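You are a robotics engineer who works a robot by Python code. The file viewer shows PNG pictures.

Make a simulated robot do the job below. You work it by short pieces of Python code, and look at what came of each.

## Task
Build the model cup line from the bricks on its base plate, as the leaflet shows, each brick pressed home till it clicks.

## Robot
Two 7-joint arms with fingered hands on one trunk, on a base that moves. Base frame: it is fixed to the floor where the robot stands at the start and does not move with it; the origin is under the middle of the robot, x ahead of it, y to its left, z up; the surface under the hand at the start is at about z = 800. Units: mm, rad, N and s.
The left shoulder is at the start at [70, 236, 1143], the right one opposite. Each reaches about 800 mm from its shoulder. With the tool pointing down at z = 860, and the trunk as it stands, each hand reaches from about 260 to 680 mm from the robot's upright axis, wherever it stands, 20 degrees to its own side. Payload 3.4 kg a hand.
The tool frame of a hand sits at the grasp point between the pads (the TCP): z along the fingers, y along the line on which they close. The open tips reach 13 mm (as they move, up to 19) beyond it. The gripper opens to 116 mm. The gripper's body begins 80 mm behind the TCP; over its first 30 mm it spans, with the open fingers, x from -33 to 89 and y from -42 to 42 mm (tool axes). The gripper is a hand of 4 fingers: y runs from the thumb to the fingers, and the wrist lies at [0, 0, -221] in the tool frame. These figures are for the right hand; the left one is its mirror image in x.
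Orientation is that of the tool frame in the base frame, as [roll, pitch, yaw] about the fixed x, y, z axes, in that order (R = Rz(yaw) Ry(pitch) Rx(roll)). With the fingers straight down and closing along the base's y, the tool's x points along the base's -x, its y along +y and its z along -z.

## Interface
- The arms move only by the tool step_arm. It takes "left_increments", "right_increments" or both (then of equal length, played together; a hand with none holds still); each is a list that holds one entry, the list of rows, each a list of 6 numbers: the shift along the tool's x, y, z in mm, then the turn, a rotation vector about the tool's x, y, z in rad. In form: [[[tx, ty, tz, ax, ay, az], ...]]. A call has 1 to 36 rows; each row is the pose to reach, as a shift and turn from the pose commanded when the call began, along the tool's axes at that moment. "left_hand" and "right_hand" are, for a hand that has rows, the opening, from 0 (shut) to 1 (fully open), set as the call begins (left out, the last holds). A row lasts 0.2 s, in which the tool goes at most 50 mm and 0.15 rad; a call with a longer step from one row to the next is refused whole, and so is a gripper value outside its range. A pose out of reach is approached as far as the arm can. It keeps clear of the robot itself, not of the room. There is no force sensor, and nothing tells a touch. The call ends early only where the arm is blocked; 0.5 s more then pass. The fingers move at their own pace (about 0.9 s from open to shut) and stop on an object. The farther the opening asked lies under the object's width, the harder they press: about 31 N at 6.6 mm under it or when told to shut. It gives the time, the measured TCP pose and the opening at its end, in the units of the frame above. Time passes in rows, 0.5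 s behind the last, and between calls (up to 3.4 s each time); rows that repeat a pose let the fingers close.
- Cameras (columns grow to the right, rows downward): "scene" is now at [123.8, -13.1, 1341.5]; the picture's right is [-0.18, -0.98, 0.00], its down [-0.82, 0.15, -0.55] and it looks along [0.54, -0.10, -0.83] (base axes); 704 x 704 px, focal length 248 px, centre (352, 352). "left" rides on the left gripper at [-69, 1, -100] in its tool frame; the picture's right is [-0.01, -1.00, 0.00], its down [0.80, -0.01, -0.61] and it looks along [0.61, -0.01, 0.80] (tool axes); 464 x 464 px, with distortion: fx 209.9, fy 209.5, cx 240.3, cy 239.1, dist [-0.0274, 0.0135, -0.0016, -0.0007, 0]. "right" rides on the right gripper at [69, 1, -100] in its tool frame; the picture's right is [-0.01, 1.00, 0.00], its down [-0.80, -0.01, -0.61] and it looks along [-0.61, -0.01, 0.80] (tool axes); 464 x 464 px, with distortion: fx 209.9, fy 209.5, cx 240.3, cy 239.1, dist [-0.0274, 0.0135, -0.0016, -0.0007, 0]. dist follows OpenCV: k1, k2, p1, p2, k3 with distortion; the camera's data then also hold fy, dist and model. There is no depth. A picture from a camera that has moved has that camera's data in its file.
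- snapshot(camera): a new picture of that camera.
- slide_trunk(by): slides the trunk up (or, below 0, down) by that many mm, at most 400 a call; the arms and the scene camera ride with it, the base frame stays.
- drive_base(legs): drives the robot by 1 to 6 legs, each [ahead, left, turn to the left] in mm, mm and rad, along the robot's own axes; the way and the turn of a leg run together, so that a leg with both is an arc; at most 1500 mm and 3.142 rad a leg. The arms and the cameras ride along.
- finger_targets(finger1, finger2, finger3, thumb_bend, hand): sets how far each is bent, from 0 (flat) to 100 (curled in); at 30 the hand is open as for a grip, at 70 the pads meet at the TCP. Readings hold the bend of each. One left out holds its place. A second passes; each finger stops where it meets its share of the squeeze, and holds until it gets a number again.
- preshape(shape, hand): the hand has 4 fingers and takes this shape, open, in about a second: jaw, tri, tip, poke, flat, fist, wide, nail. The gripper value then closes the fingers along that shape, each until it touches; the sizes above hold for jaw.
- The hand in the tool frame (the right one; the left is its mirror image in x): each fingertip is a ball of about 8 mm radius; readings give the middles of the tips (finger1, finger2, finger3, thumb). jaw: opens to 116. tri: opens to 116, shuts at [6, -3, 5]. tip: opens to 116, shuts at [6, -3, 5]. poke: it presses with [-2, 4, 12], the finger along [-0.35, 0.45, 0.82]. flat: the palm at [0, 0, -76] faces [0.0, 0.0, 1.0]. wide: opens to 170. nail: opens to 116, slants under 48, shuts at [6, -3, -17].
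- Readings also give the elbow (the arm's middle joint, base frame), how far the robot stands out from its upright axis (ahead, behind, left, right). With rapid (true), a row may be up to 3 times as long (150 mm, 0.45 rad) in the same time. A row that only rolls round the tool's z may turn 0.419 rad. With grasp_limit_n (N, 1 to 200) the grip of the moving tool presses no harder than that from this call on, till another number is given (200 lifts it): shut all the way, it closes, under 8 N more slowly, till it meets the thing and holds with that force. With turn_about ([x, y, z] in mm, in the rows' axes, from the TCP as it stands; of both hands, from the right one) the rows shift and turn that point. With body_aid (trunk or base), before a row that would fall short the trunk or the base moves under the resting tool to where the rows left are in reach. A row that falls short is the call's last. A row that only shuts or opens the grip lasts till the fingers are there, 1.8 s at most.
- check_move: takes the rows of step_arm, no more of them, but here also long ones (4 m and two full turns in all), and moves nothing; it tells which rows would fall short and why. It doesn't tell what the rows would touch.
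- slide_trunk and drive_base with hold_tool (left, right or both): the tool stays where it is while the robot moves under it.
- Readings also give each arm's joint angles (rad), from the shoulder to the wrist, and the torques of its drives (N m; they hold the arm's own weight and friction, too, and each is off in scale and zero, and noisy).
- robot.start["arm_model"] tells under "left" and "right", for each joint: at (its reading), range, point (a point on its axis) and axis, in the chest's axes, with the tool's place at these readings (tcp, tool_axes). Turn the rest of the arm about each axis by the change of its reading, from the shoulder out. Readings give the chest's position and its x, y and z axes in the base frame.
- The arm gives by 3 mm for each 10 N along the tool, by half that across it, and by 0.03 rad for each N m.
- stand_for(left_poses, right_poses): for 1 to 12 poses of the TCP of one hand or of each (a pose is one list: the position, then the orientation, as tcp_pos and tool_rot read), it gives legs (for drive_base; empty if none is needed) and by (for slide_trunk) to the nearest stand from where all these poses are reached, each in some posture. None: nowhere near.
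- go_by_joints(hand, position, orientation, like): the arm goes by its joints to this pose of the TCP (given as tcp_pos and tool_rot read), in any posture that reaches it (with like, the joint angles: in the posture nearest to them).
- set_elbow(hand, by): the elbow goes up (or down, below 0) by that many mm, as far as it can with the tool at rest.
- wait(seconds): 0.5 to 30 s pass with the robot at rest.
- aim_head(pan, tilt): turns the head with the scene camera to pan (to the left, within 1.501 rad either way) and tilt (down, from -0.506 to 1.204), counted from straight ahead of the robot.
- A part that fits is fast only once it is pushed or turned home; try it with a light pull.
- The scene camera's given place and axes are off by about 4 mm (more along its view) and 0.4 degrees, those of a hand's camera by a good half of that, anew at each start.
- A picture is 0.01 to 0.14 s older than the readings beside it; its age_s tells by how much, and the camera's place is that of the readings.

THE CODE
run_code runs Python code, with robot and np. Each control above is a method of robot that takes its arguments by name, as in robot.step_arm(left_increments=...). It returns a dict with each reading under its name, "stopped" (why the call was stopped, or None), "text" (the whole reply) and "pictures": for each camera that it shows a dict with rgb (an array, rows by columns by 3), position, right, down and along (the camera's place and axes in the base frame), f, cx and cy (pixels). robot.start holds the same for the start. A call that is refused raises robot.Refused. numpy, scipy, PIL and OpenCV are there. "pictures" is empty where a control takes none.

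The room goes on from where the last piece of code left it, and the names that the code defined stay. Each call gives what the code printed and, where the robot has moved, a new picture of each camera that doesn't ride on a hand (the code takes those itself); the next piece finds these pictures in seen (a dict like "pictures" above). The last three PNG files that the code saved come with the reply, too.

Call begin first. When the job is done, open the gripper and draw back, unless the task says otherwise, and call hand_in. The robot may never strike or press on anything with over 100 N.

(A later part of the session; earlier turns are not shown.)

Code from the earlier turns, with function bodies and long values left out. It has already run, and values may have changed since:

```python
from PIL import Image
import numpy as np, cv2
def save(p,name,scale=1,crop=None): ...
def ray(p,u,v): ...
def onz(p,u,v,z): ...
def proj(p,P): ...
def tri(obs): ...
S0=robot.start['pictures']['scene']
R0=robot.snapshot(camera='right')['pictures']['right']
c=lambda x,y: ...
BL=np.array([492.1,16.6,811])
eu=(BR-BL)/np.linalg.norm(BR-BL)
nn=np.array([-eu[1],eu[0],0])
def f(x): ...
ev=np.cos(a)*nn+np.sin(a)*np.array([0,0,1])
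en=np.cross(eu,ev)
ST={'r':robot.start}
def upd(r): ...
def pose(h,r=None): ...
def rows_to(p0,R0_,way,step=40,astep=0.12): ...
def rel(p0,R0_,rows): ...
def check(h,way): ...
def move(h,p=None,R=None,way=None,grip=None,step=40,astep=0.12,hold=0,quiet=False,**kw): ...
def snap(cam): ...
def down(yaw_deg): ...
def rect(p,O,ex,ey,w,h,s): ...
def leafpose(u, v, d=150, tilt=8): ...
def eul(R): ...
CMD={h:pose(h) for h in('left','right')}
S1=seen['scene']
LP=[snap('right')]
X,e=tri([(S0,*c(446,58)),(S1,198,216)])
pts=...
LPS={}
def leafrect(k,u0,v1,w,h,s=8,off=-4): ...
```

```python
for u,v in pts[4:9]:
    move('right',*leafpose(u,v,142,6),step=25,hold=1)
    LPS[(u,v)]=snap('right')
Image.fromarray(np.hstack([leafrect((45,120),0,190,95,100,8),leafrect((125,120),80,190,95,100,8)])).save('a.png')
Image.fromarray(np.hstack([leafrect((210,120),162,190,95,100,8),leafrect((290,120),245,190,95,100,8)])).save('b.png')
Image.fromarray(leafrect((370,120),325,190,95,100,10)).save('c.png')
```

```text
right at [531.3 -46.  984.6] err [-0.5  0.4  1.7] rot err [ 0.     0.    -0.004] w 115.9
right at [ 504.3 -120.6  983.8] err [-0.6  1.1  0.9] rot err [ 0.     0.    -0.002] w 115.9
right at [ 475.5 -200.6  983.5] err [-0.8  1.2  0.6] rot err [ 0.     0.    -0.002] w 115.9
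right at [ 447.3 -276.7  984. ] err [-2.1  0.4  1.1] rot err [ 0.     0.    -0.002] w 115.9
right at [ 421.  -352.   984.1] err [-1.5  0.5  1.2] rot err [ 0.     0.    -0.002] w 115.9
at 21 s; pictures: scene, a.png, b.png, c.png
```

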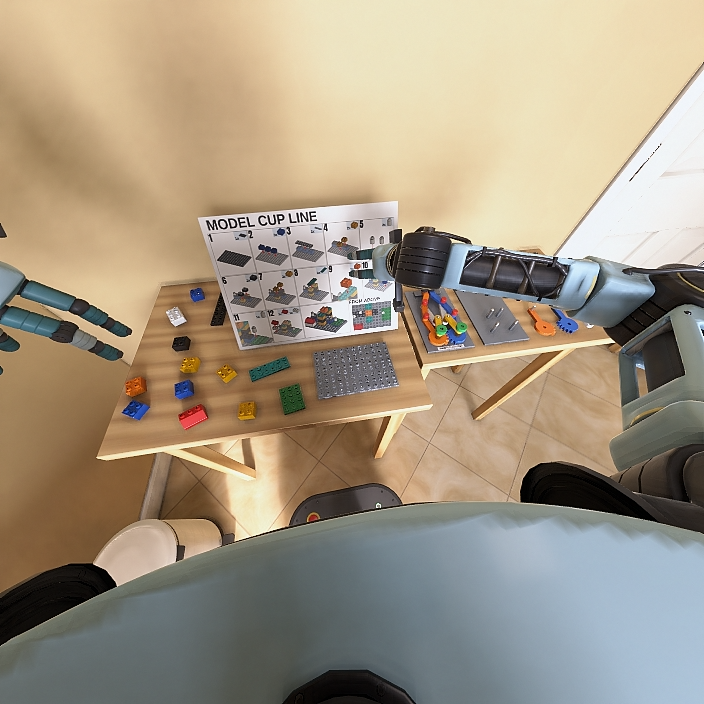

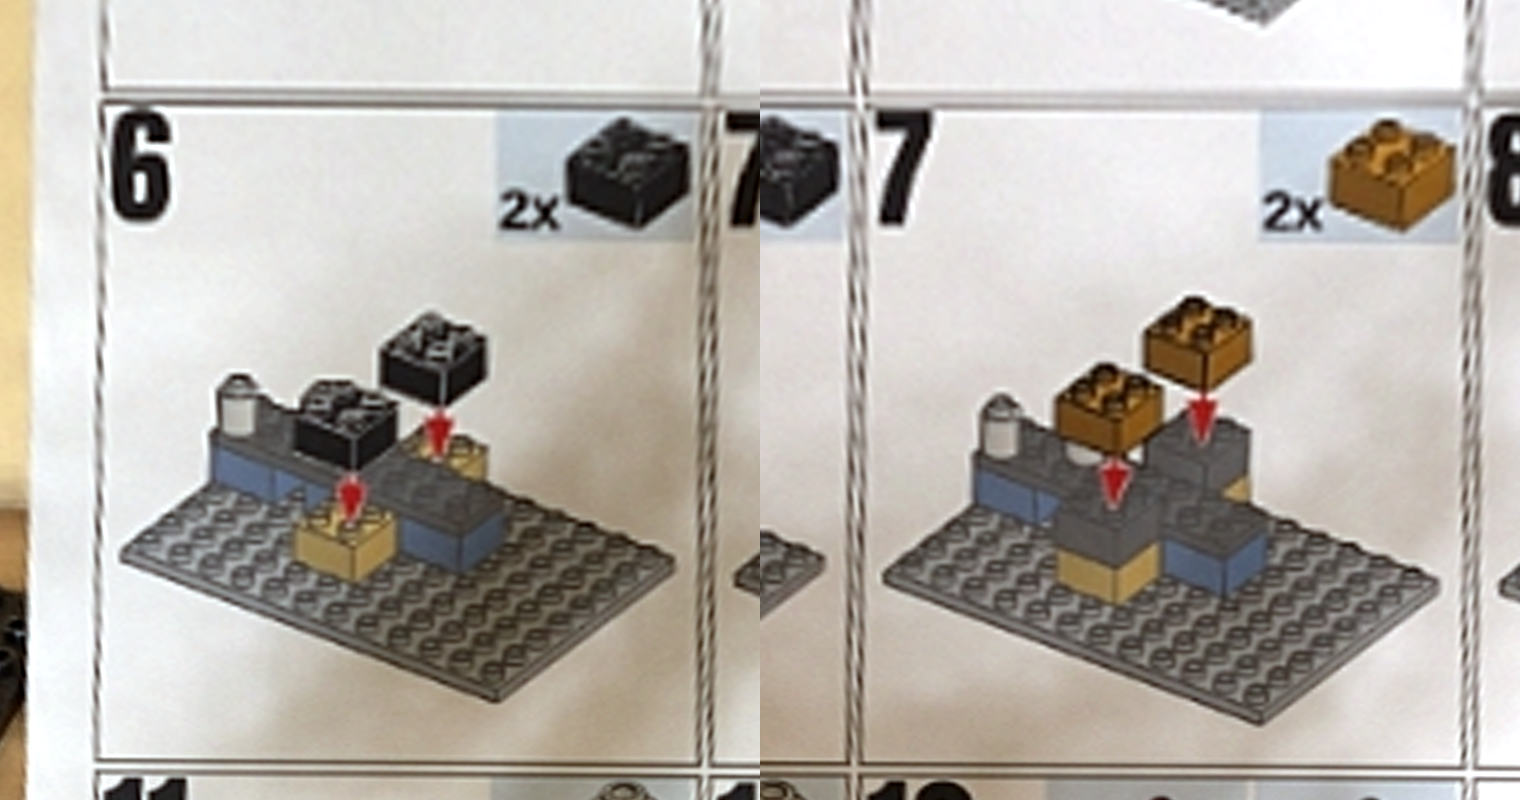

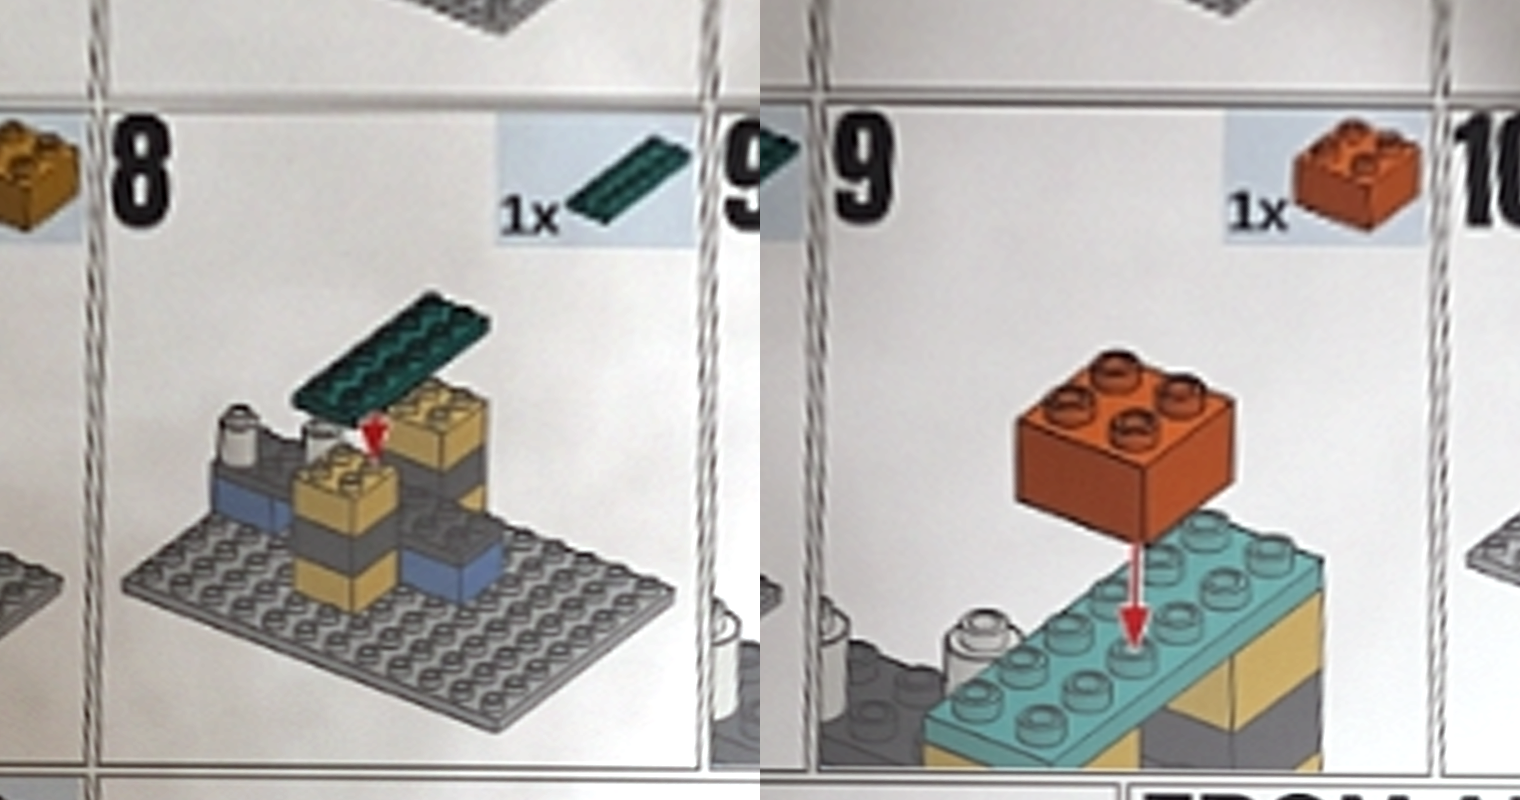

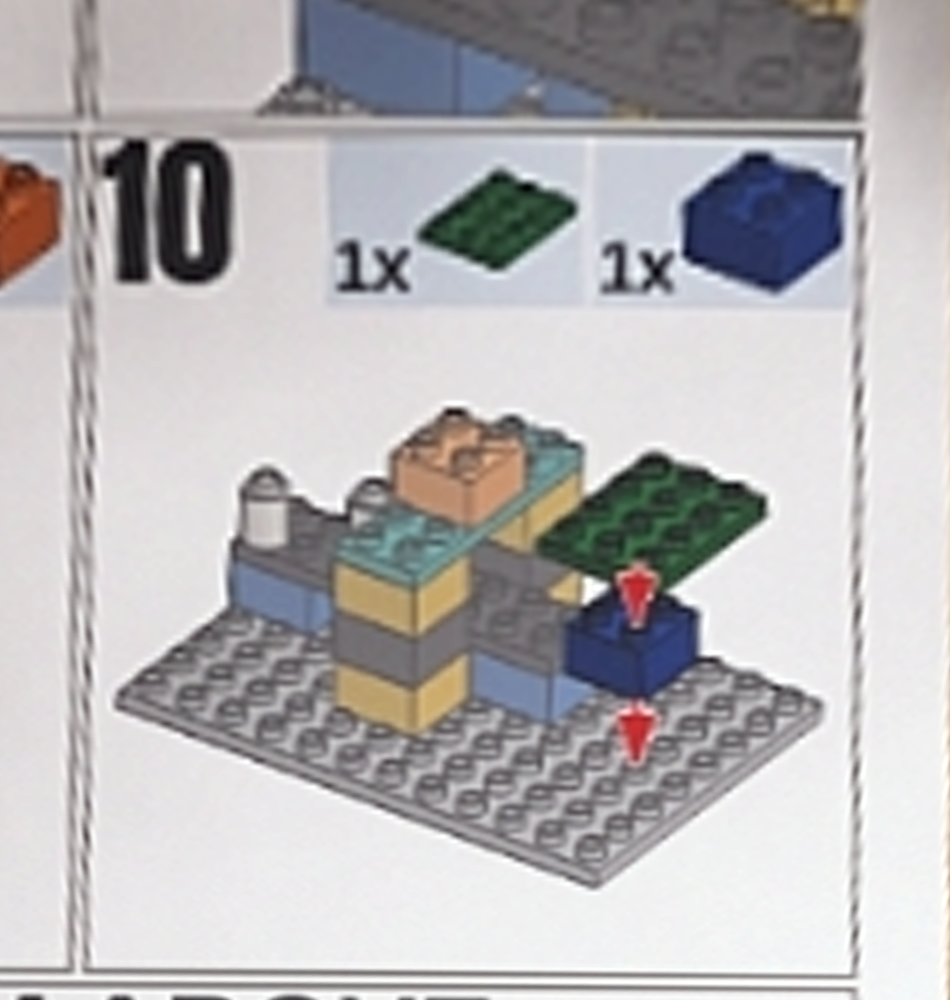

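```python
for u,v in pts[9:]:
    move('right',*leafpose(u,v,142,6),step=25,hold=1)
    LPS[(u,v)]=snap('right')
Image.fromarray(np.hstack([leafrect((45,30),0,102,95,100,8),leafrect((130,30),80,102,95,100,8)])).save('a.png')
Image.fromarray(leafrect((230,30),160,102,135,100,9)).save('b.png')
Image.fromarray(leafrect((360,30),285,102,135,100,9)).save('c.png')
```

```text
right at [ 381.  -327.7  905.3] err [-2.4  0.2  0.3] rot err [ 0.001 -0.001 -0.001] w 115.9
right at [ 426.  -205.8  906.6] err [-1.1 -0.3  1.6] rot err [ 0.001  0.002 -0.004] w 115.9
right at [ 459.1 -112.1  905. ] err [-1.7 -0.8 -0. ] rot err [ 0.     0.002 -0.005] w 115.9
right at [486.9 -32.  905.2] err [-2.5 -0.7  0.2] rot err [ 0.     0.002 -0.005] w 115.9
at 28 s; pictures: scene, a.png, b.png, c.png
```

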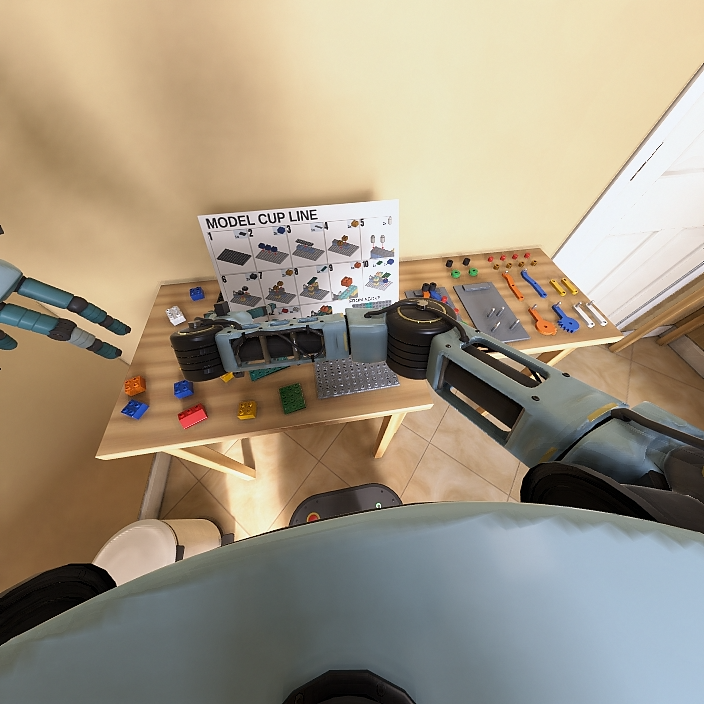

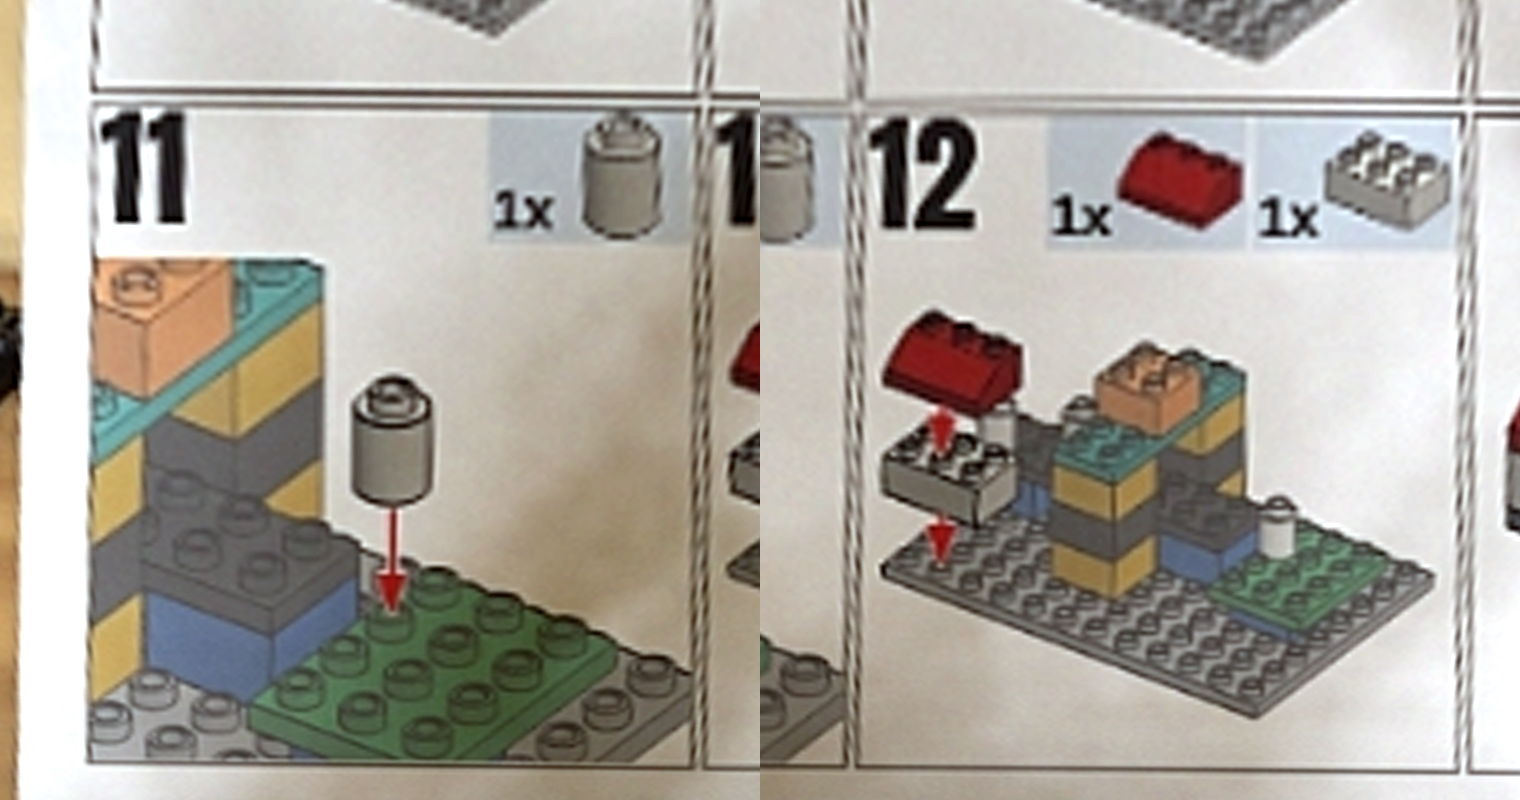

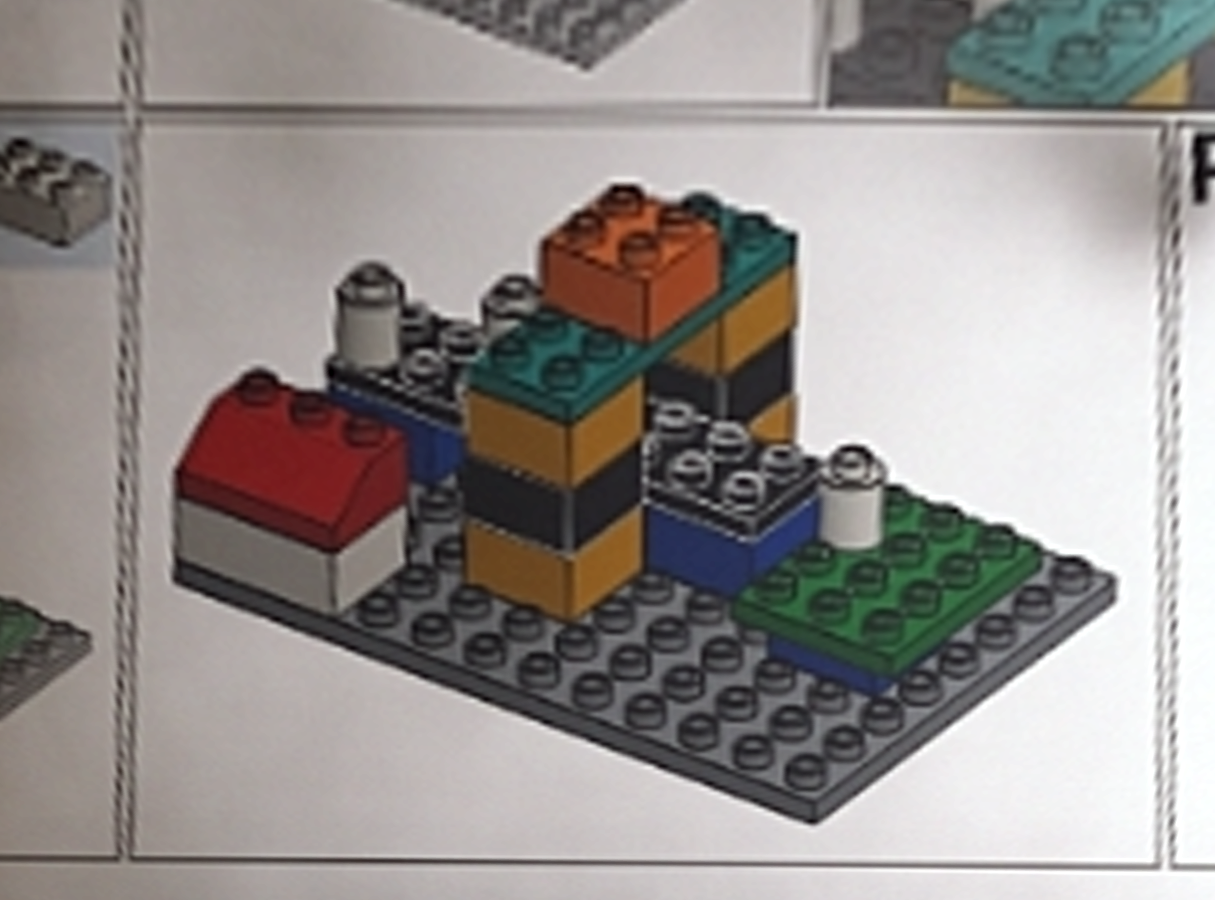

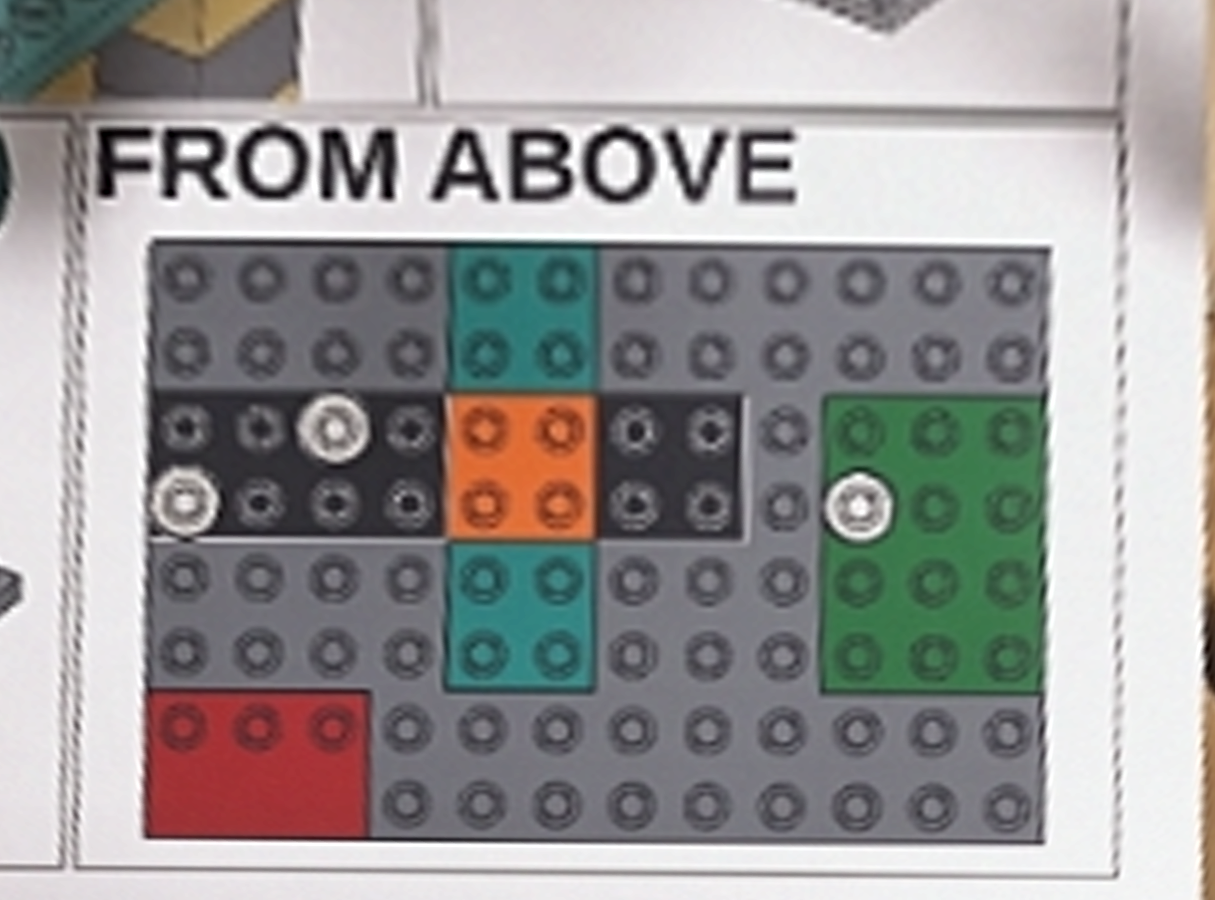

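```python
TA=np.degrees(np.arctan2(nn[1],nn[0])); print(TA)
MT=np.stack([eu,nn,[0,0,1]],1)   # table (u,n,z) -> base
def T(u,n,z): return MT@np.array([u,n,z],float)
def Ti(P): return np.array(P)@MT
def D(psi): return down(psi+TA)
move('right',*leafpose(45,60,200,6))
move('right',T(200,330,1030),D(0))
print(Ti(CMD['left'][0]))
print(check('left',[(T(-320,450,1060),D(50)),(T(-300,580,1040),D(100))]))
```

```text
-19.652898843211513
right at [454.3 -18.1 960.2] err [-1.9  1.3  0.2] rot err [ 0.001  0.002 -0.002] w 115.9
right at [ 241.9 -297.5 1030.7] err [-1.6  1.8  0.7] rot err [-0.001 -0.002 -0.004] w 115.9
[-287.89910032  300.68938796 1080.        ]
left hand would fall short: row 2 (row 2: the arm is stretched; short by 13.0 mm and 0.087 rad; the last pose is in reach with the trunk moved by 100.0 mm; with body_aid the robot looks for a place from which the rows are in reach)
left fingertips at the last pose, as now bent (base frame): [[583.0, 118.0, 1035.0], [576.0, 81.0, 1035.0], [706.0, 59.0, 1035.0], [713.0, 96.0, 1035.0]]
at 31 s; pictures: scene
```

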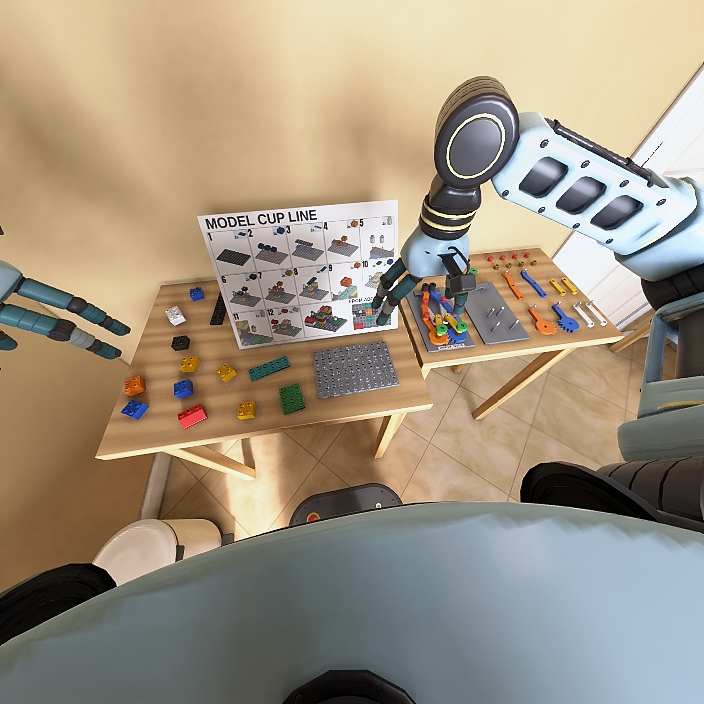

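```python
def sync():
    for h in('left','right'): CMD[h]=pose(h)
def drive(legs,**kw):
    r=upd(robot.drive_base(legs=legs,**kw)); sync()
    x,y,hd=r['robot x, y, heading']; print('robot u,n',np.round(Ti([x,y,0])[:2]),'heading',round(np.degrees(hd)-TA,1),r['stopped']); return r
def trunk(by,**kw):
    r=upd(robot.slide_trunk(by=by,**kw)); sync(); print('chest',r['chest position'],r['stopped']); return r
trunk(100)
drive([[70,0,0]])
way=[(T(-330,480,1100),D(50)),(T(-310,620,1040),D(100))]
t=check('left',way);print(t)
if t.startswith('every'):
    move('left',way=way,hold=1)
    L1=snap('left'); save(L1,'a.png',2)
```

```text
chest [-68.1, -1.5, 1241.5] None
robot u,n [24.  3.] heading -0.2 None
every row is in reach
left fingertips at the last pose, as now bent (base frame): [[628.0, 113.0, 1034.0], [622.0, 75.0, 1034.0], [752.0, 53.0, 1034.0], [758.0, 91.0, 1034.0]]
left at [ 691.3   82.6 1039.7] err [ 3.2 -0.8 -0.3] rot err [-0.002  0.001  0.   ] w 115.8
at 39 s; pictures: scene, a.png
```

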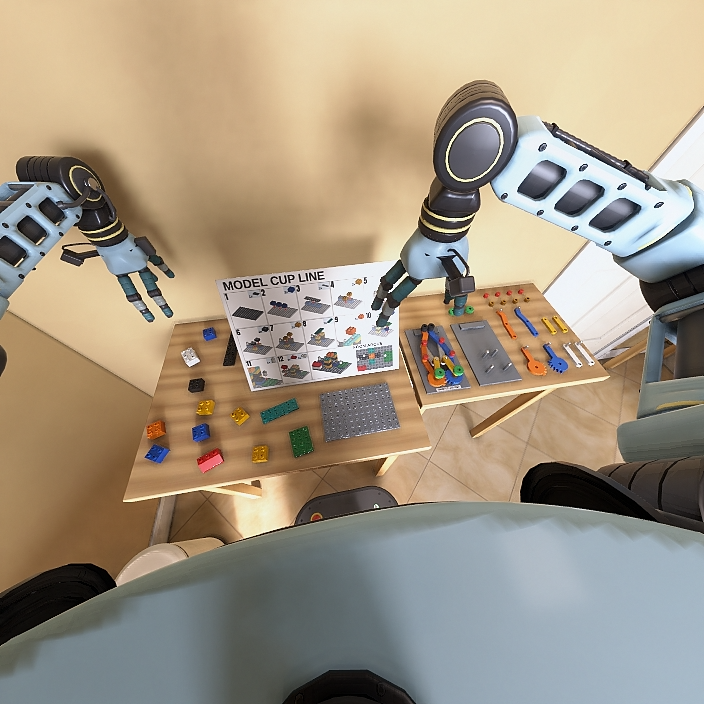

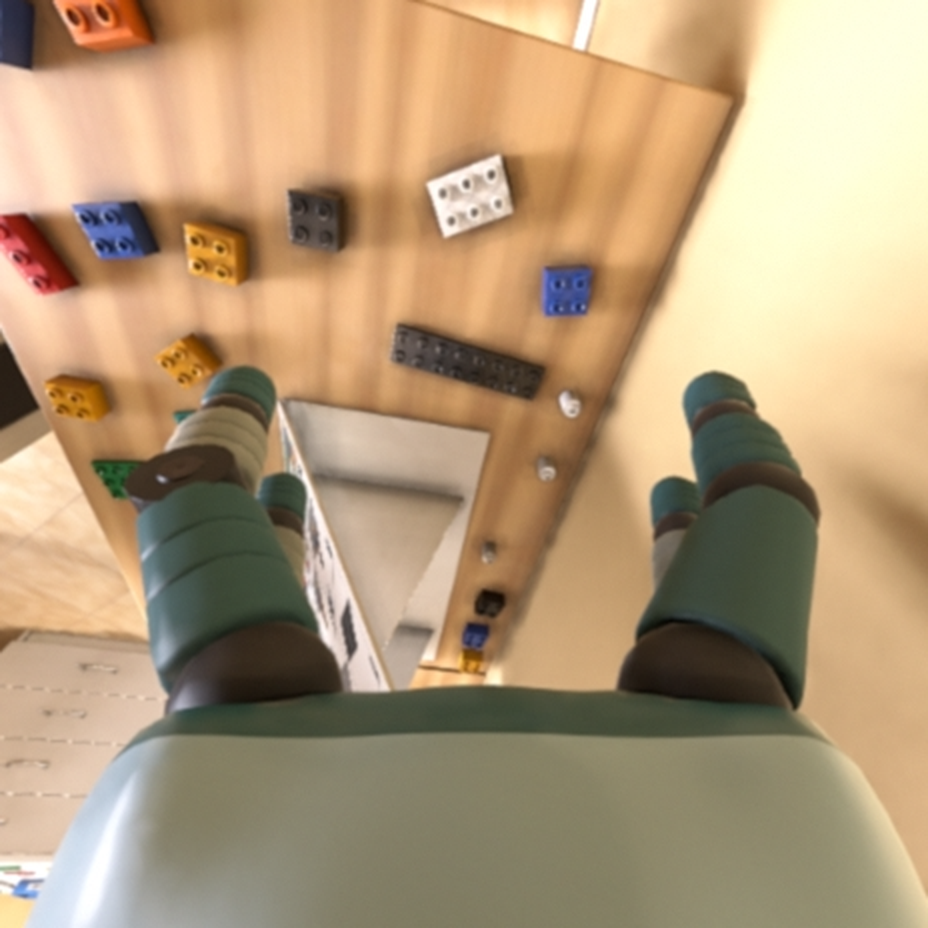

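```python
S2=seen['scene']
np.set_printoptions(precision=1,suppress=True,linewidth=160)
for n,(x,y,z) in dict(cup1=(569,403,815),cup2=(546,468,815),cup3=(488,551,815),blk=(489,603,815),blu=(475,636,815),yel=(472,660,815),corner=(733,96,800),edge2=(620,380,800),edge3=(530,580,800),foot1=(285,400,803),foot2=(490,433,803),foot3=(437,662,803),prop1=(465,499,803),blueF=(567,291,820)).items():
    print(n,Ti(onz(L1,x/2,y/2,z)))
X,e=tri([(S0,*c(446,58)),(S1,198,216),(S2,215,280)]); print('TL',Ti(X),e)
X,e=tri([(LP[0],336/2,449/2),(S1,397,203),(S2,399,259),(R0,99/2,668/2)]); print('TR',Ti(X),e)
X,e=tri([(LPS[(125,205)],791/2,479/2),(S0,*c(446,58)),(S1,198,216),(S2,215,280)]); print('TL',Ti(X),e)
way=[(T(-310,620,1140),D(100)),(T(-200,630,1160),D(120))]
print(check('left',way))
```

```text
cup1 [-225.7  713.8  815. ]
cup2 [-155.2  713.2  815. ]
cup3 [-31.2 680.7 815. ]
blk [ 63.5 700.4 815. ]
blu [141.  695.9 815. ]
yel [204.6 702.5 815. ]
corner [-434.5  753.6  800. ]
edge2 [-248.1  755.5  800. ]
edge3 [ 27.7 746.2 800. ]
foot1 [-177.5  468.6  803. ]
foot2 [-176.7  654.4  803. ]
foot3 [241.9 653.9 803. ]
prop1 [-92.5 644.3 803. ]
blueF [-313.6  683.6  820. ]
TL [-174.8  594.9 1081.6] [array([ 0.3, -1.9]), array([-0.3,  1.5]), array([0.5, 0.3])]
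TR [ 243.1  620.  1060.2] [array([ 0.4, -1.7]), array([0.3, 0.8]), array([-0. ,  0.8]), array([-3.2,  6.1])]
TL [-184.1  616.6 1067.5] [array([-4.2,  3.1]), array([-0.8, -1. ]), array([0.2, 3.3]), array([ 0.2, -0.6])]
every row is in reach
left fingertips at the last pose, as now bent (base frame): [[594.0, -17.0, 1154.0], [601.0, -55.0, 1154.0], [731.0, -31.0, 1154.0], [724.0, 6.0, 1154.0]]
at 39 s; pictures: scene
```

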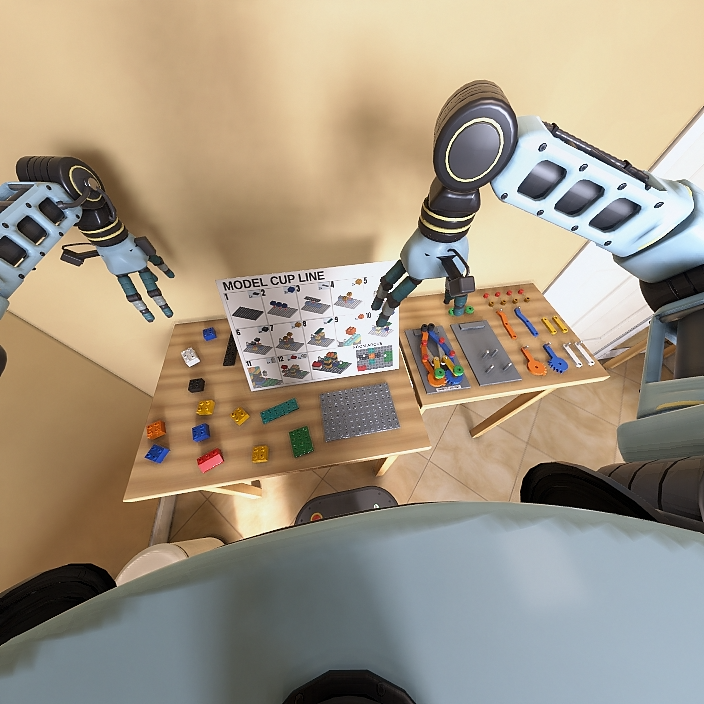

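```python
print('skirting',Ti(onz(L1,581/2,46/2,0)),Ti(onz(L1,592/2,2/2,0)),Ti(onz(L1,581/2,46/2,80)),Ti(onz(L1,592/2,2/2,80)))
move('left',way=[(T(-310,620,1140),D(100)),(T(-180,630,1150),D(110))],hold=1)
L2=snap('left'); save(L2,'a.png',2); print(Ti(L2['position']))
print(ST['r']['left_elbow'],ST['r']['left_joint angles'])
```

```text
skirting [-581.8  767.5    0. ] [-638.5  769.1    0. ] [-567.5  756.4   80. ] [-620.2  757.9   80. ]
left at [ 656.1  -43.4 1150.3] err [ 2.3 -1.   0.3] rot err [-0.  0. -0.] w 115.8
[-242.6  608.  1251.1]
[407.0, 115.1, 1296.9] [1.768, 0.237, -1.436, 0.553, -1.62, 1.829, 0.677]
at 41 s; pictures: scene, a.png
```

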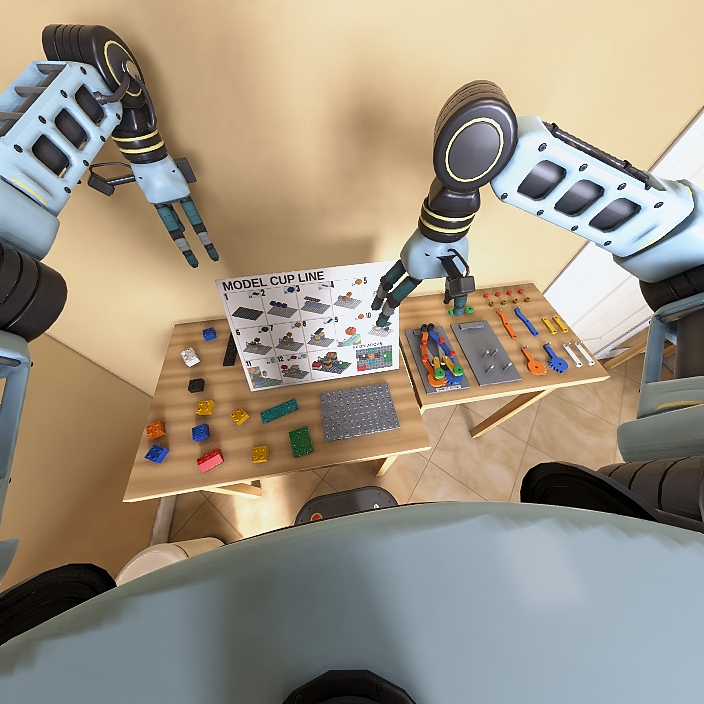

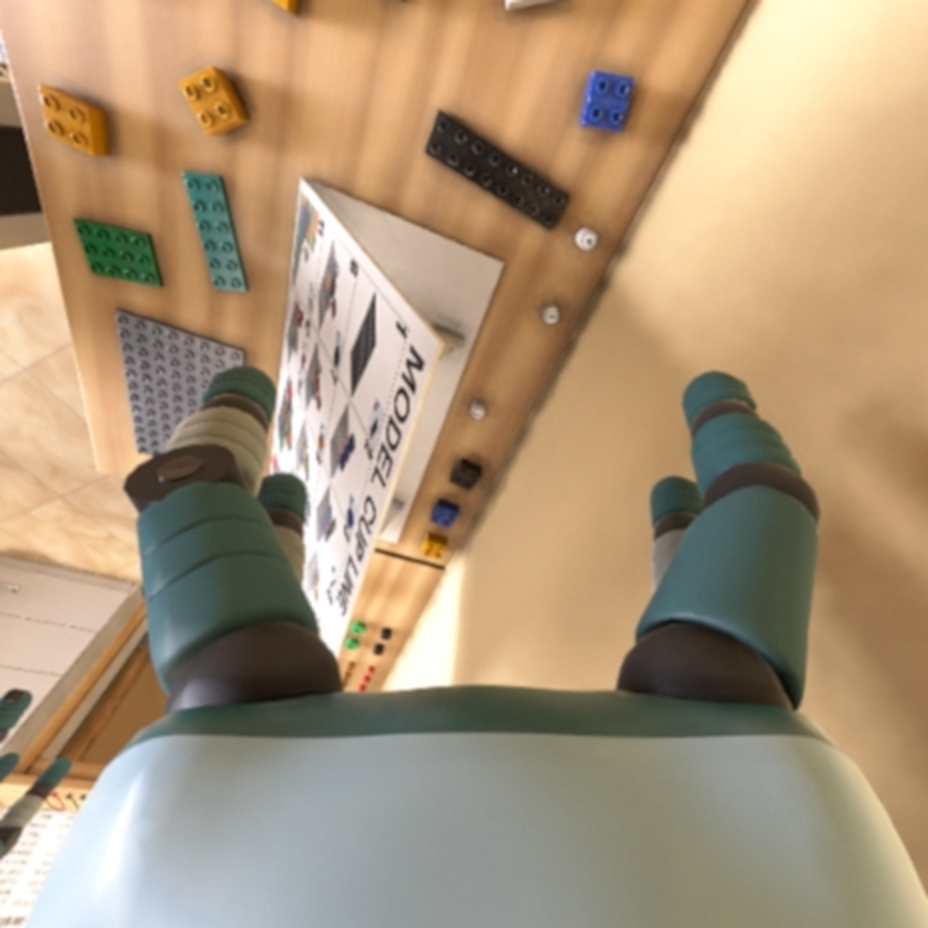

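```python
for n,a,b in [('cup1',(569,403),(586,238)),('cup2',(546,468),(550,314)),('cup3',(488,551),(477,409)),('blk',(489,603),(465,473)),('blu',(475,636),(445,513)),('yel',(472,660),(434,546))]:
    X,e=tri([(L1,a[0]/2,a[1]/2),(L2,b[0]/2,b[1]/2)]); print(n,Ti(X),e,Ti(onz(L2,b[0]/2,b[1]/2,815)))
X,e=tri([(L2,443/2,343/2),(LPS[(125,205)],791/2,479/2),(S2,215,280)]); print('TL',Ti(X),e)
move('left',T(-330,400,1100),D(0))
ims=[]
for sh in ('tri','tip','nail','jaw'):
    r=upd(robot.preshape(shape=sh,hand='right')); print(sh,r['right_bend'],r['right_fingertips'],r['right_gripper_width'])
    for g in (0.5,0.28,0.13):
        r=move('right',grip=g,hold=3,quiet=True); print('  ',g,r['right_bend'],r['right_fingertips'],r['right_gripper_width'])
        if g==0.28: ims.append(snap('right')['rgb'])
Image.fromarray(np.vstack([np.hstack(ims[:2]),np.hstack(ims[2:])])).resize((1392,1392),Image.LANCZOS).save('a.png')
```

```text
cup1 [-220.8  718.   804.4] [array([0.5, 0.1]), array([-0.4, -0.1])] [-221.4  716.2  815. ]
cup2 [-145.6  718.2  800.9] [array([0.3, 0. ]), array([-0.2, -0.1])] [-148.7  715.3  815. ]
cup3 [-13.2 685.4 798.1] [array([0.4, 0.1]), array([-0.4, -0.1])] [-21.7 683.4 815. ]
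blk [ 79.8 703.7 803. ] [array([-0.,  0.]), array([0.1, 0. ])] [ 71.2 701.  815. ]
blu [155.3 699.  806. ] [array([0.2, 0.1]), array([-0.2, -0.1])] [147.3 697.8 815. ]
yel [235.  706.8 798. ] [array([-0.2, -0. ]), array([0.2, 0.1])] [217.1 702.5 815. ]
TL [-180.9  612.5 1067.9] [array([-0.1, -6.8]), array([-4.6,  3.8]), array([1.4, 0.3])]
left at [ 489.6  176.3 1100.2] err [1.9 0.1 0.2] rot err [-0.  0. -0.] w 115.8
tri [30.0, 30.0, 30.0, 30.0] [[18.7, 66.2, 5.2], [-18.8, 65.3, 5.6], [-18.9, -66.9, 4.8], [19.1, -65.7, 6.1]] 115.9
   0.5 [51.0, 51.0, 50.0, 50.0] [[18.9, 36.4, 3.6], [-20.0, 36.1, 3.5], [-18.9, -36.9, 3.4], [18.6, -35.6, 5.2]] 56.3
   0.28 [59.0, 59.0, 59.0, 59.0] [[19.1, 24.1, 3.7], [-19.4, 24.0, 3.8], [-18.6, -23.4, 4.4], [18.5, -24.7, 5.6]] 32.5
   0.13 [65.0, 65.0, 65.0, 65.0] [[18.3, 15.5, 4.9], [-19.3, 15.0, 5.2], [-19.0, -13.9, 5.1], [19.4, -14.9, 4.0]] 14.5
tip [31.0, 31.0, 31.0, 31.0] [[19.0, 64.4, 4.5], [-18.7, 63.8, 5.7], [-18.3, -63.6, 4.6], [19.3, -64.4, 5.0]] 114.4
   0.5 [50.0, 50.0, 50.0, 50.0] [[19.3, 37.5, 5.2], [-19.9, 36.8, 5.6], [-18.9, -37.2, 5.1], [18.9, -36.8, 3.5]] 57.4
   0.28 [59.0, 59.0, 59.0, 59.0] [[19.1, 24.5, 4.4], [-18.2, 24.3, 5.6], [-18.8, -23.6, 5.8], [19.0, -23.4, 5.8]] 31.9
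   0.13 [65.0, 65.0, 65.0, 64.0] [[18.7, 16.3, 4.9], [-18.5, 15.8, 5.3], [-19.5, -16.7, 4.5], [19.2, -15.9, 3.9]] 15.4
nail [31.0, 31.0, 31.0, 28.0] [[19.0, 63.8, 4.9], [-18.8, 63.9, 5.8], [-19.2, -64.0, 4.9], [18.5, -65.1, 5.4]] 115.7
   0.5 [51.0, 51.0, 51.0, 48.0] [[18.8, 37.4, -7.2], [-18.6, 37.4, -7.1], [-19.2, -37.2, -7.0], [19.5, -37.3, -7.8]] 58.4
   0.28 [62.0, 62.0, 63.0, 48.0] [[18.6, 24.3, -17.0], [-18.5, 24.5, -17.1], [-18.8, -24.2, -17.5], [19.3, -23.6, -17.1]] 31.8
   0.13 [71.0, 71.0, 71.0, 48.0] [[19.0, 14.9, -17.9], [-19.0, 14.9, -17.0], [-19.6, -14.9, -17.6], [19.8, -15.0, -18.2]] 15.2
jaw [32.0, 32.0, 32.0, 30.0] [[19.2, 63.1, 5.0], [-18.4, 63.3, 5.2], [-19.1, -63.2, 5.0], [19.0, -65.4, 4.9]] 113.3
   0.5 [50.0, 50.0, 50.0, 50.0] [[19.5, 37.1, 4.5], [-19.2, 36.5, 4.2], [-19.2, -36.2, 4.2], [18.8, -37.4, 5.0]] 57.4
   0.28 [59.0, 59.0, 59.0, 59.0] [[18.6, 24.0, 4.7], [-18.6, 23.8, 5.1], [-18.8, -24.0, 4.5], [19.1, -24.2, 4.9]] 32.0
   0.13 [65.0, 65.0, 65.0, 65.0] [[18.8, 14.2, 5.4], [-18.5, 14.7, 5.2], [-18.9, -15.8, 5.4], [18.9, -15.0, 3.9]] 14.5
at 69 s; pictures: scene, a.png
```

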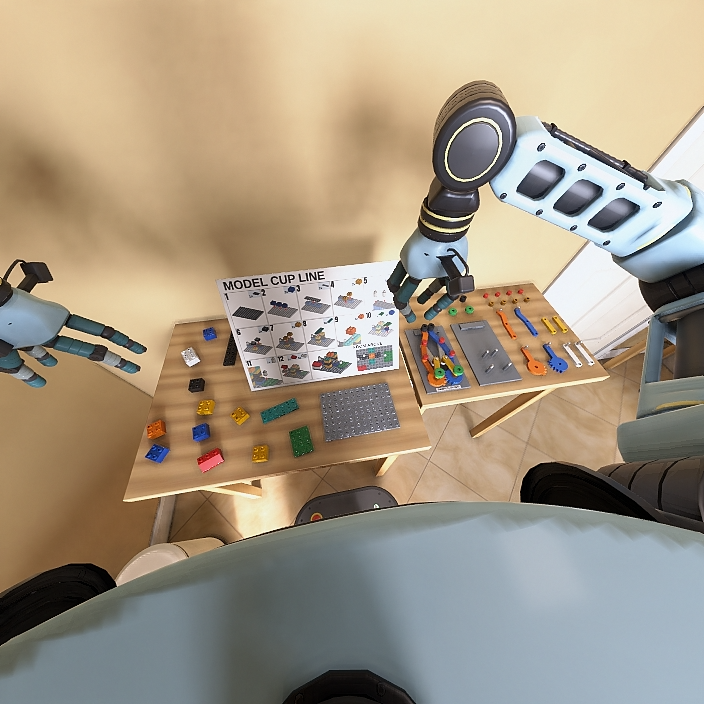

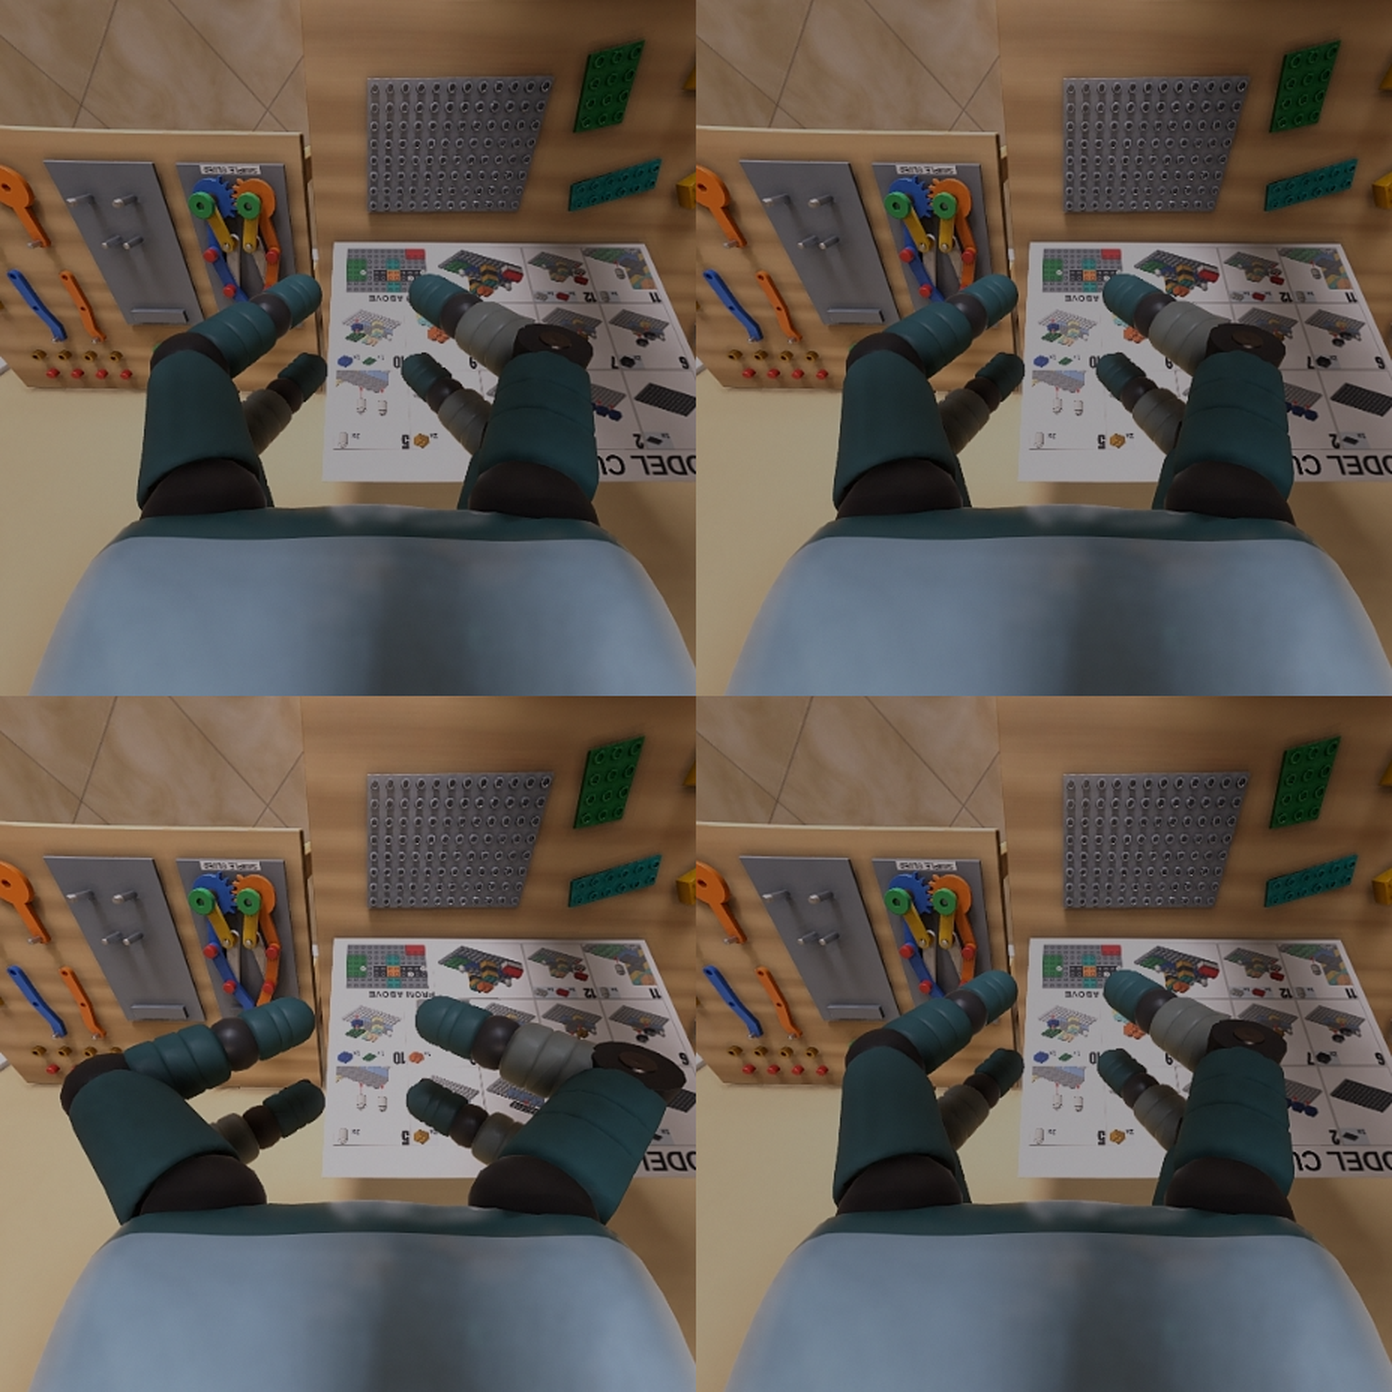

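```python
move('right',grip=1.0,hold=3,quiet=True)
move('right',way=[(T(100,360,1000),D(0)),(T(100,390,870),D(0))],hold=2)
P=snap('right'); CAL=[P]; save(P,'a.png',2.5); save(P,'b.png',7,(150,50,330,190))
print(ST['r']['right_joint angles'],Ti(ST['r']['right_elbow']))
```

```text
right at [ 334.4 -226.3  867.4] err [ 0.8 -1.  -2.6] rot err [-0.  0.  0.] w 114.9
[1.241, 0.571, -1.698, 1.894, 1.204, -1.379, -0.201] [ 387.6  303.3 1158.4]
at 73 s; pictures: scene, a.png, b.png
```

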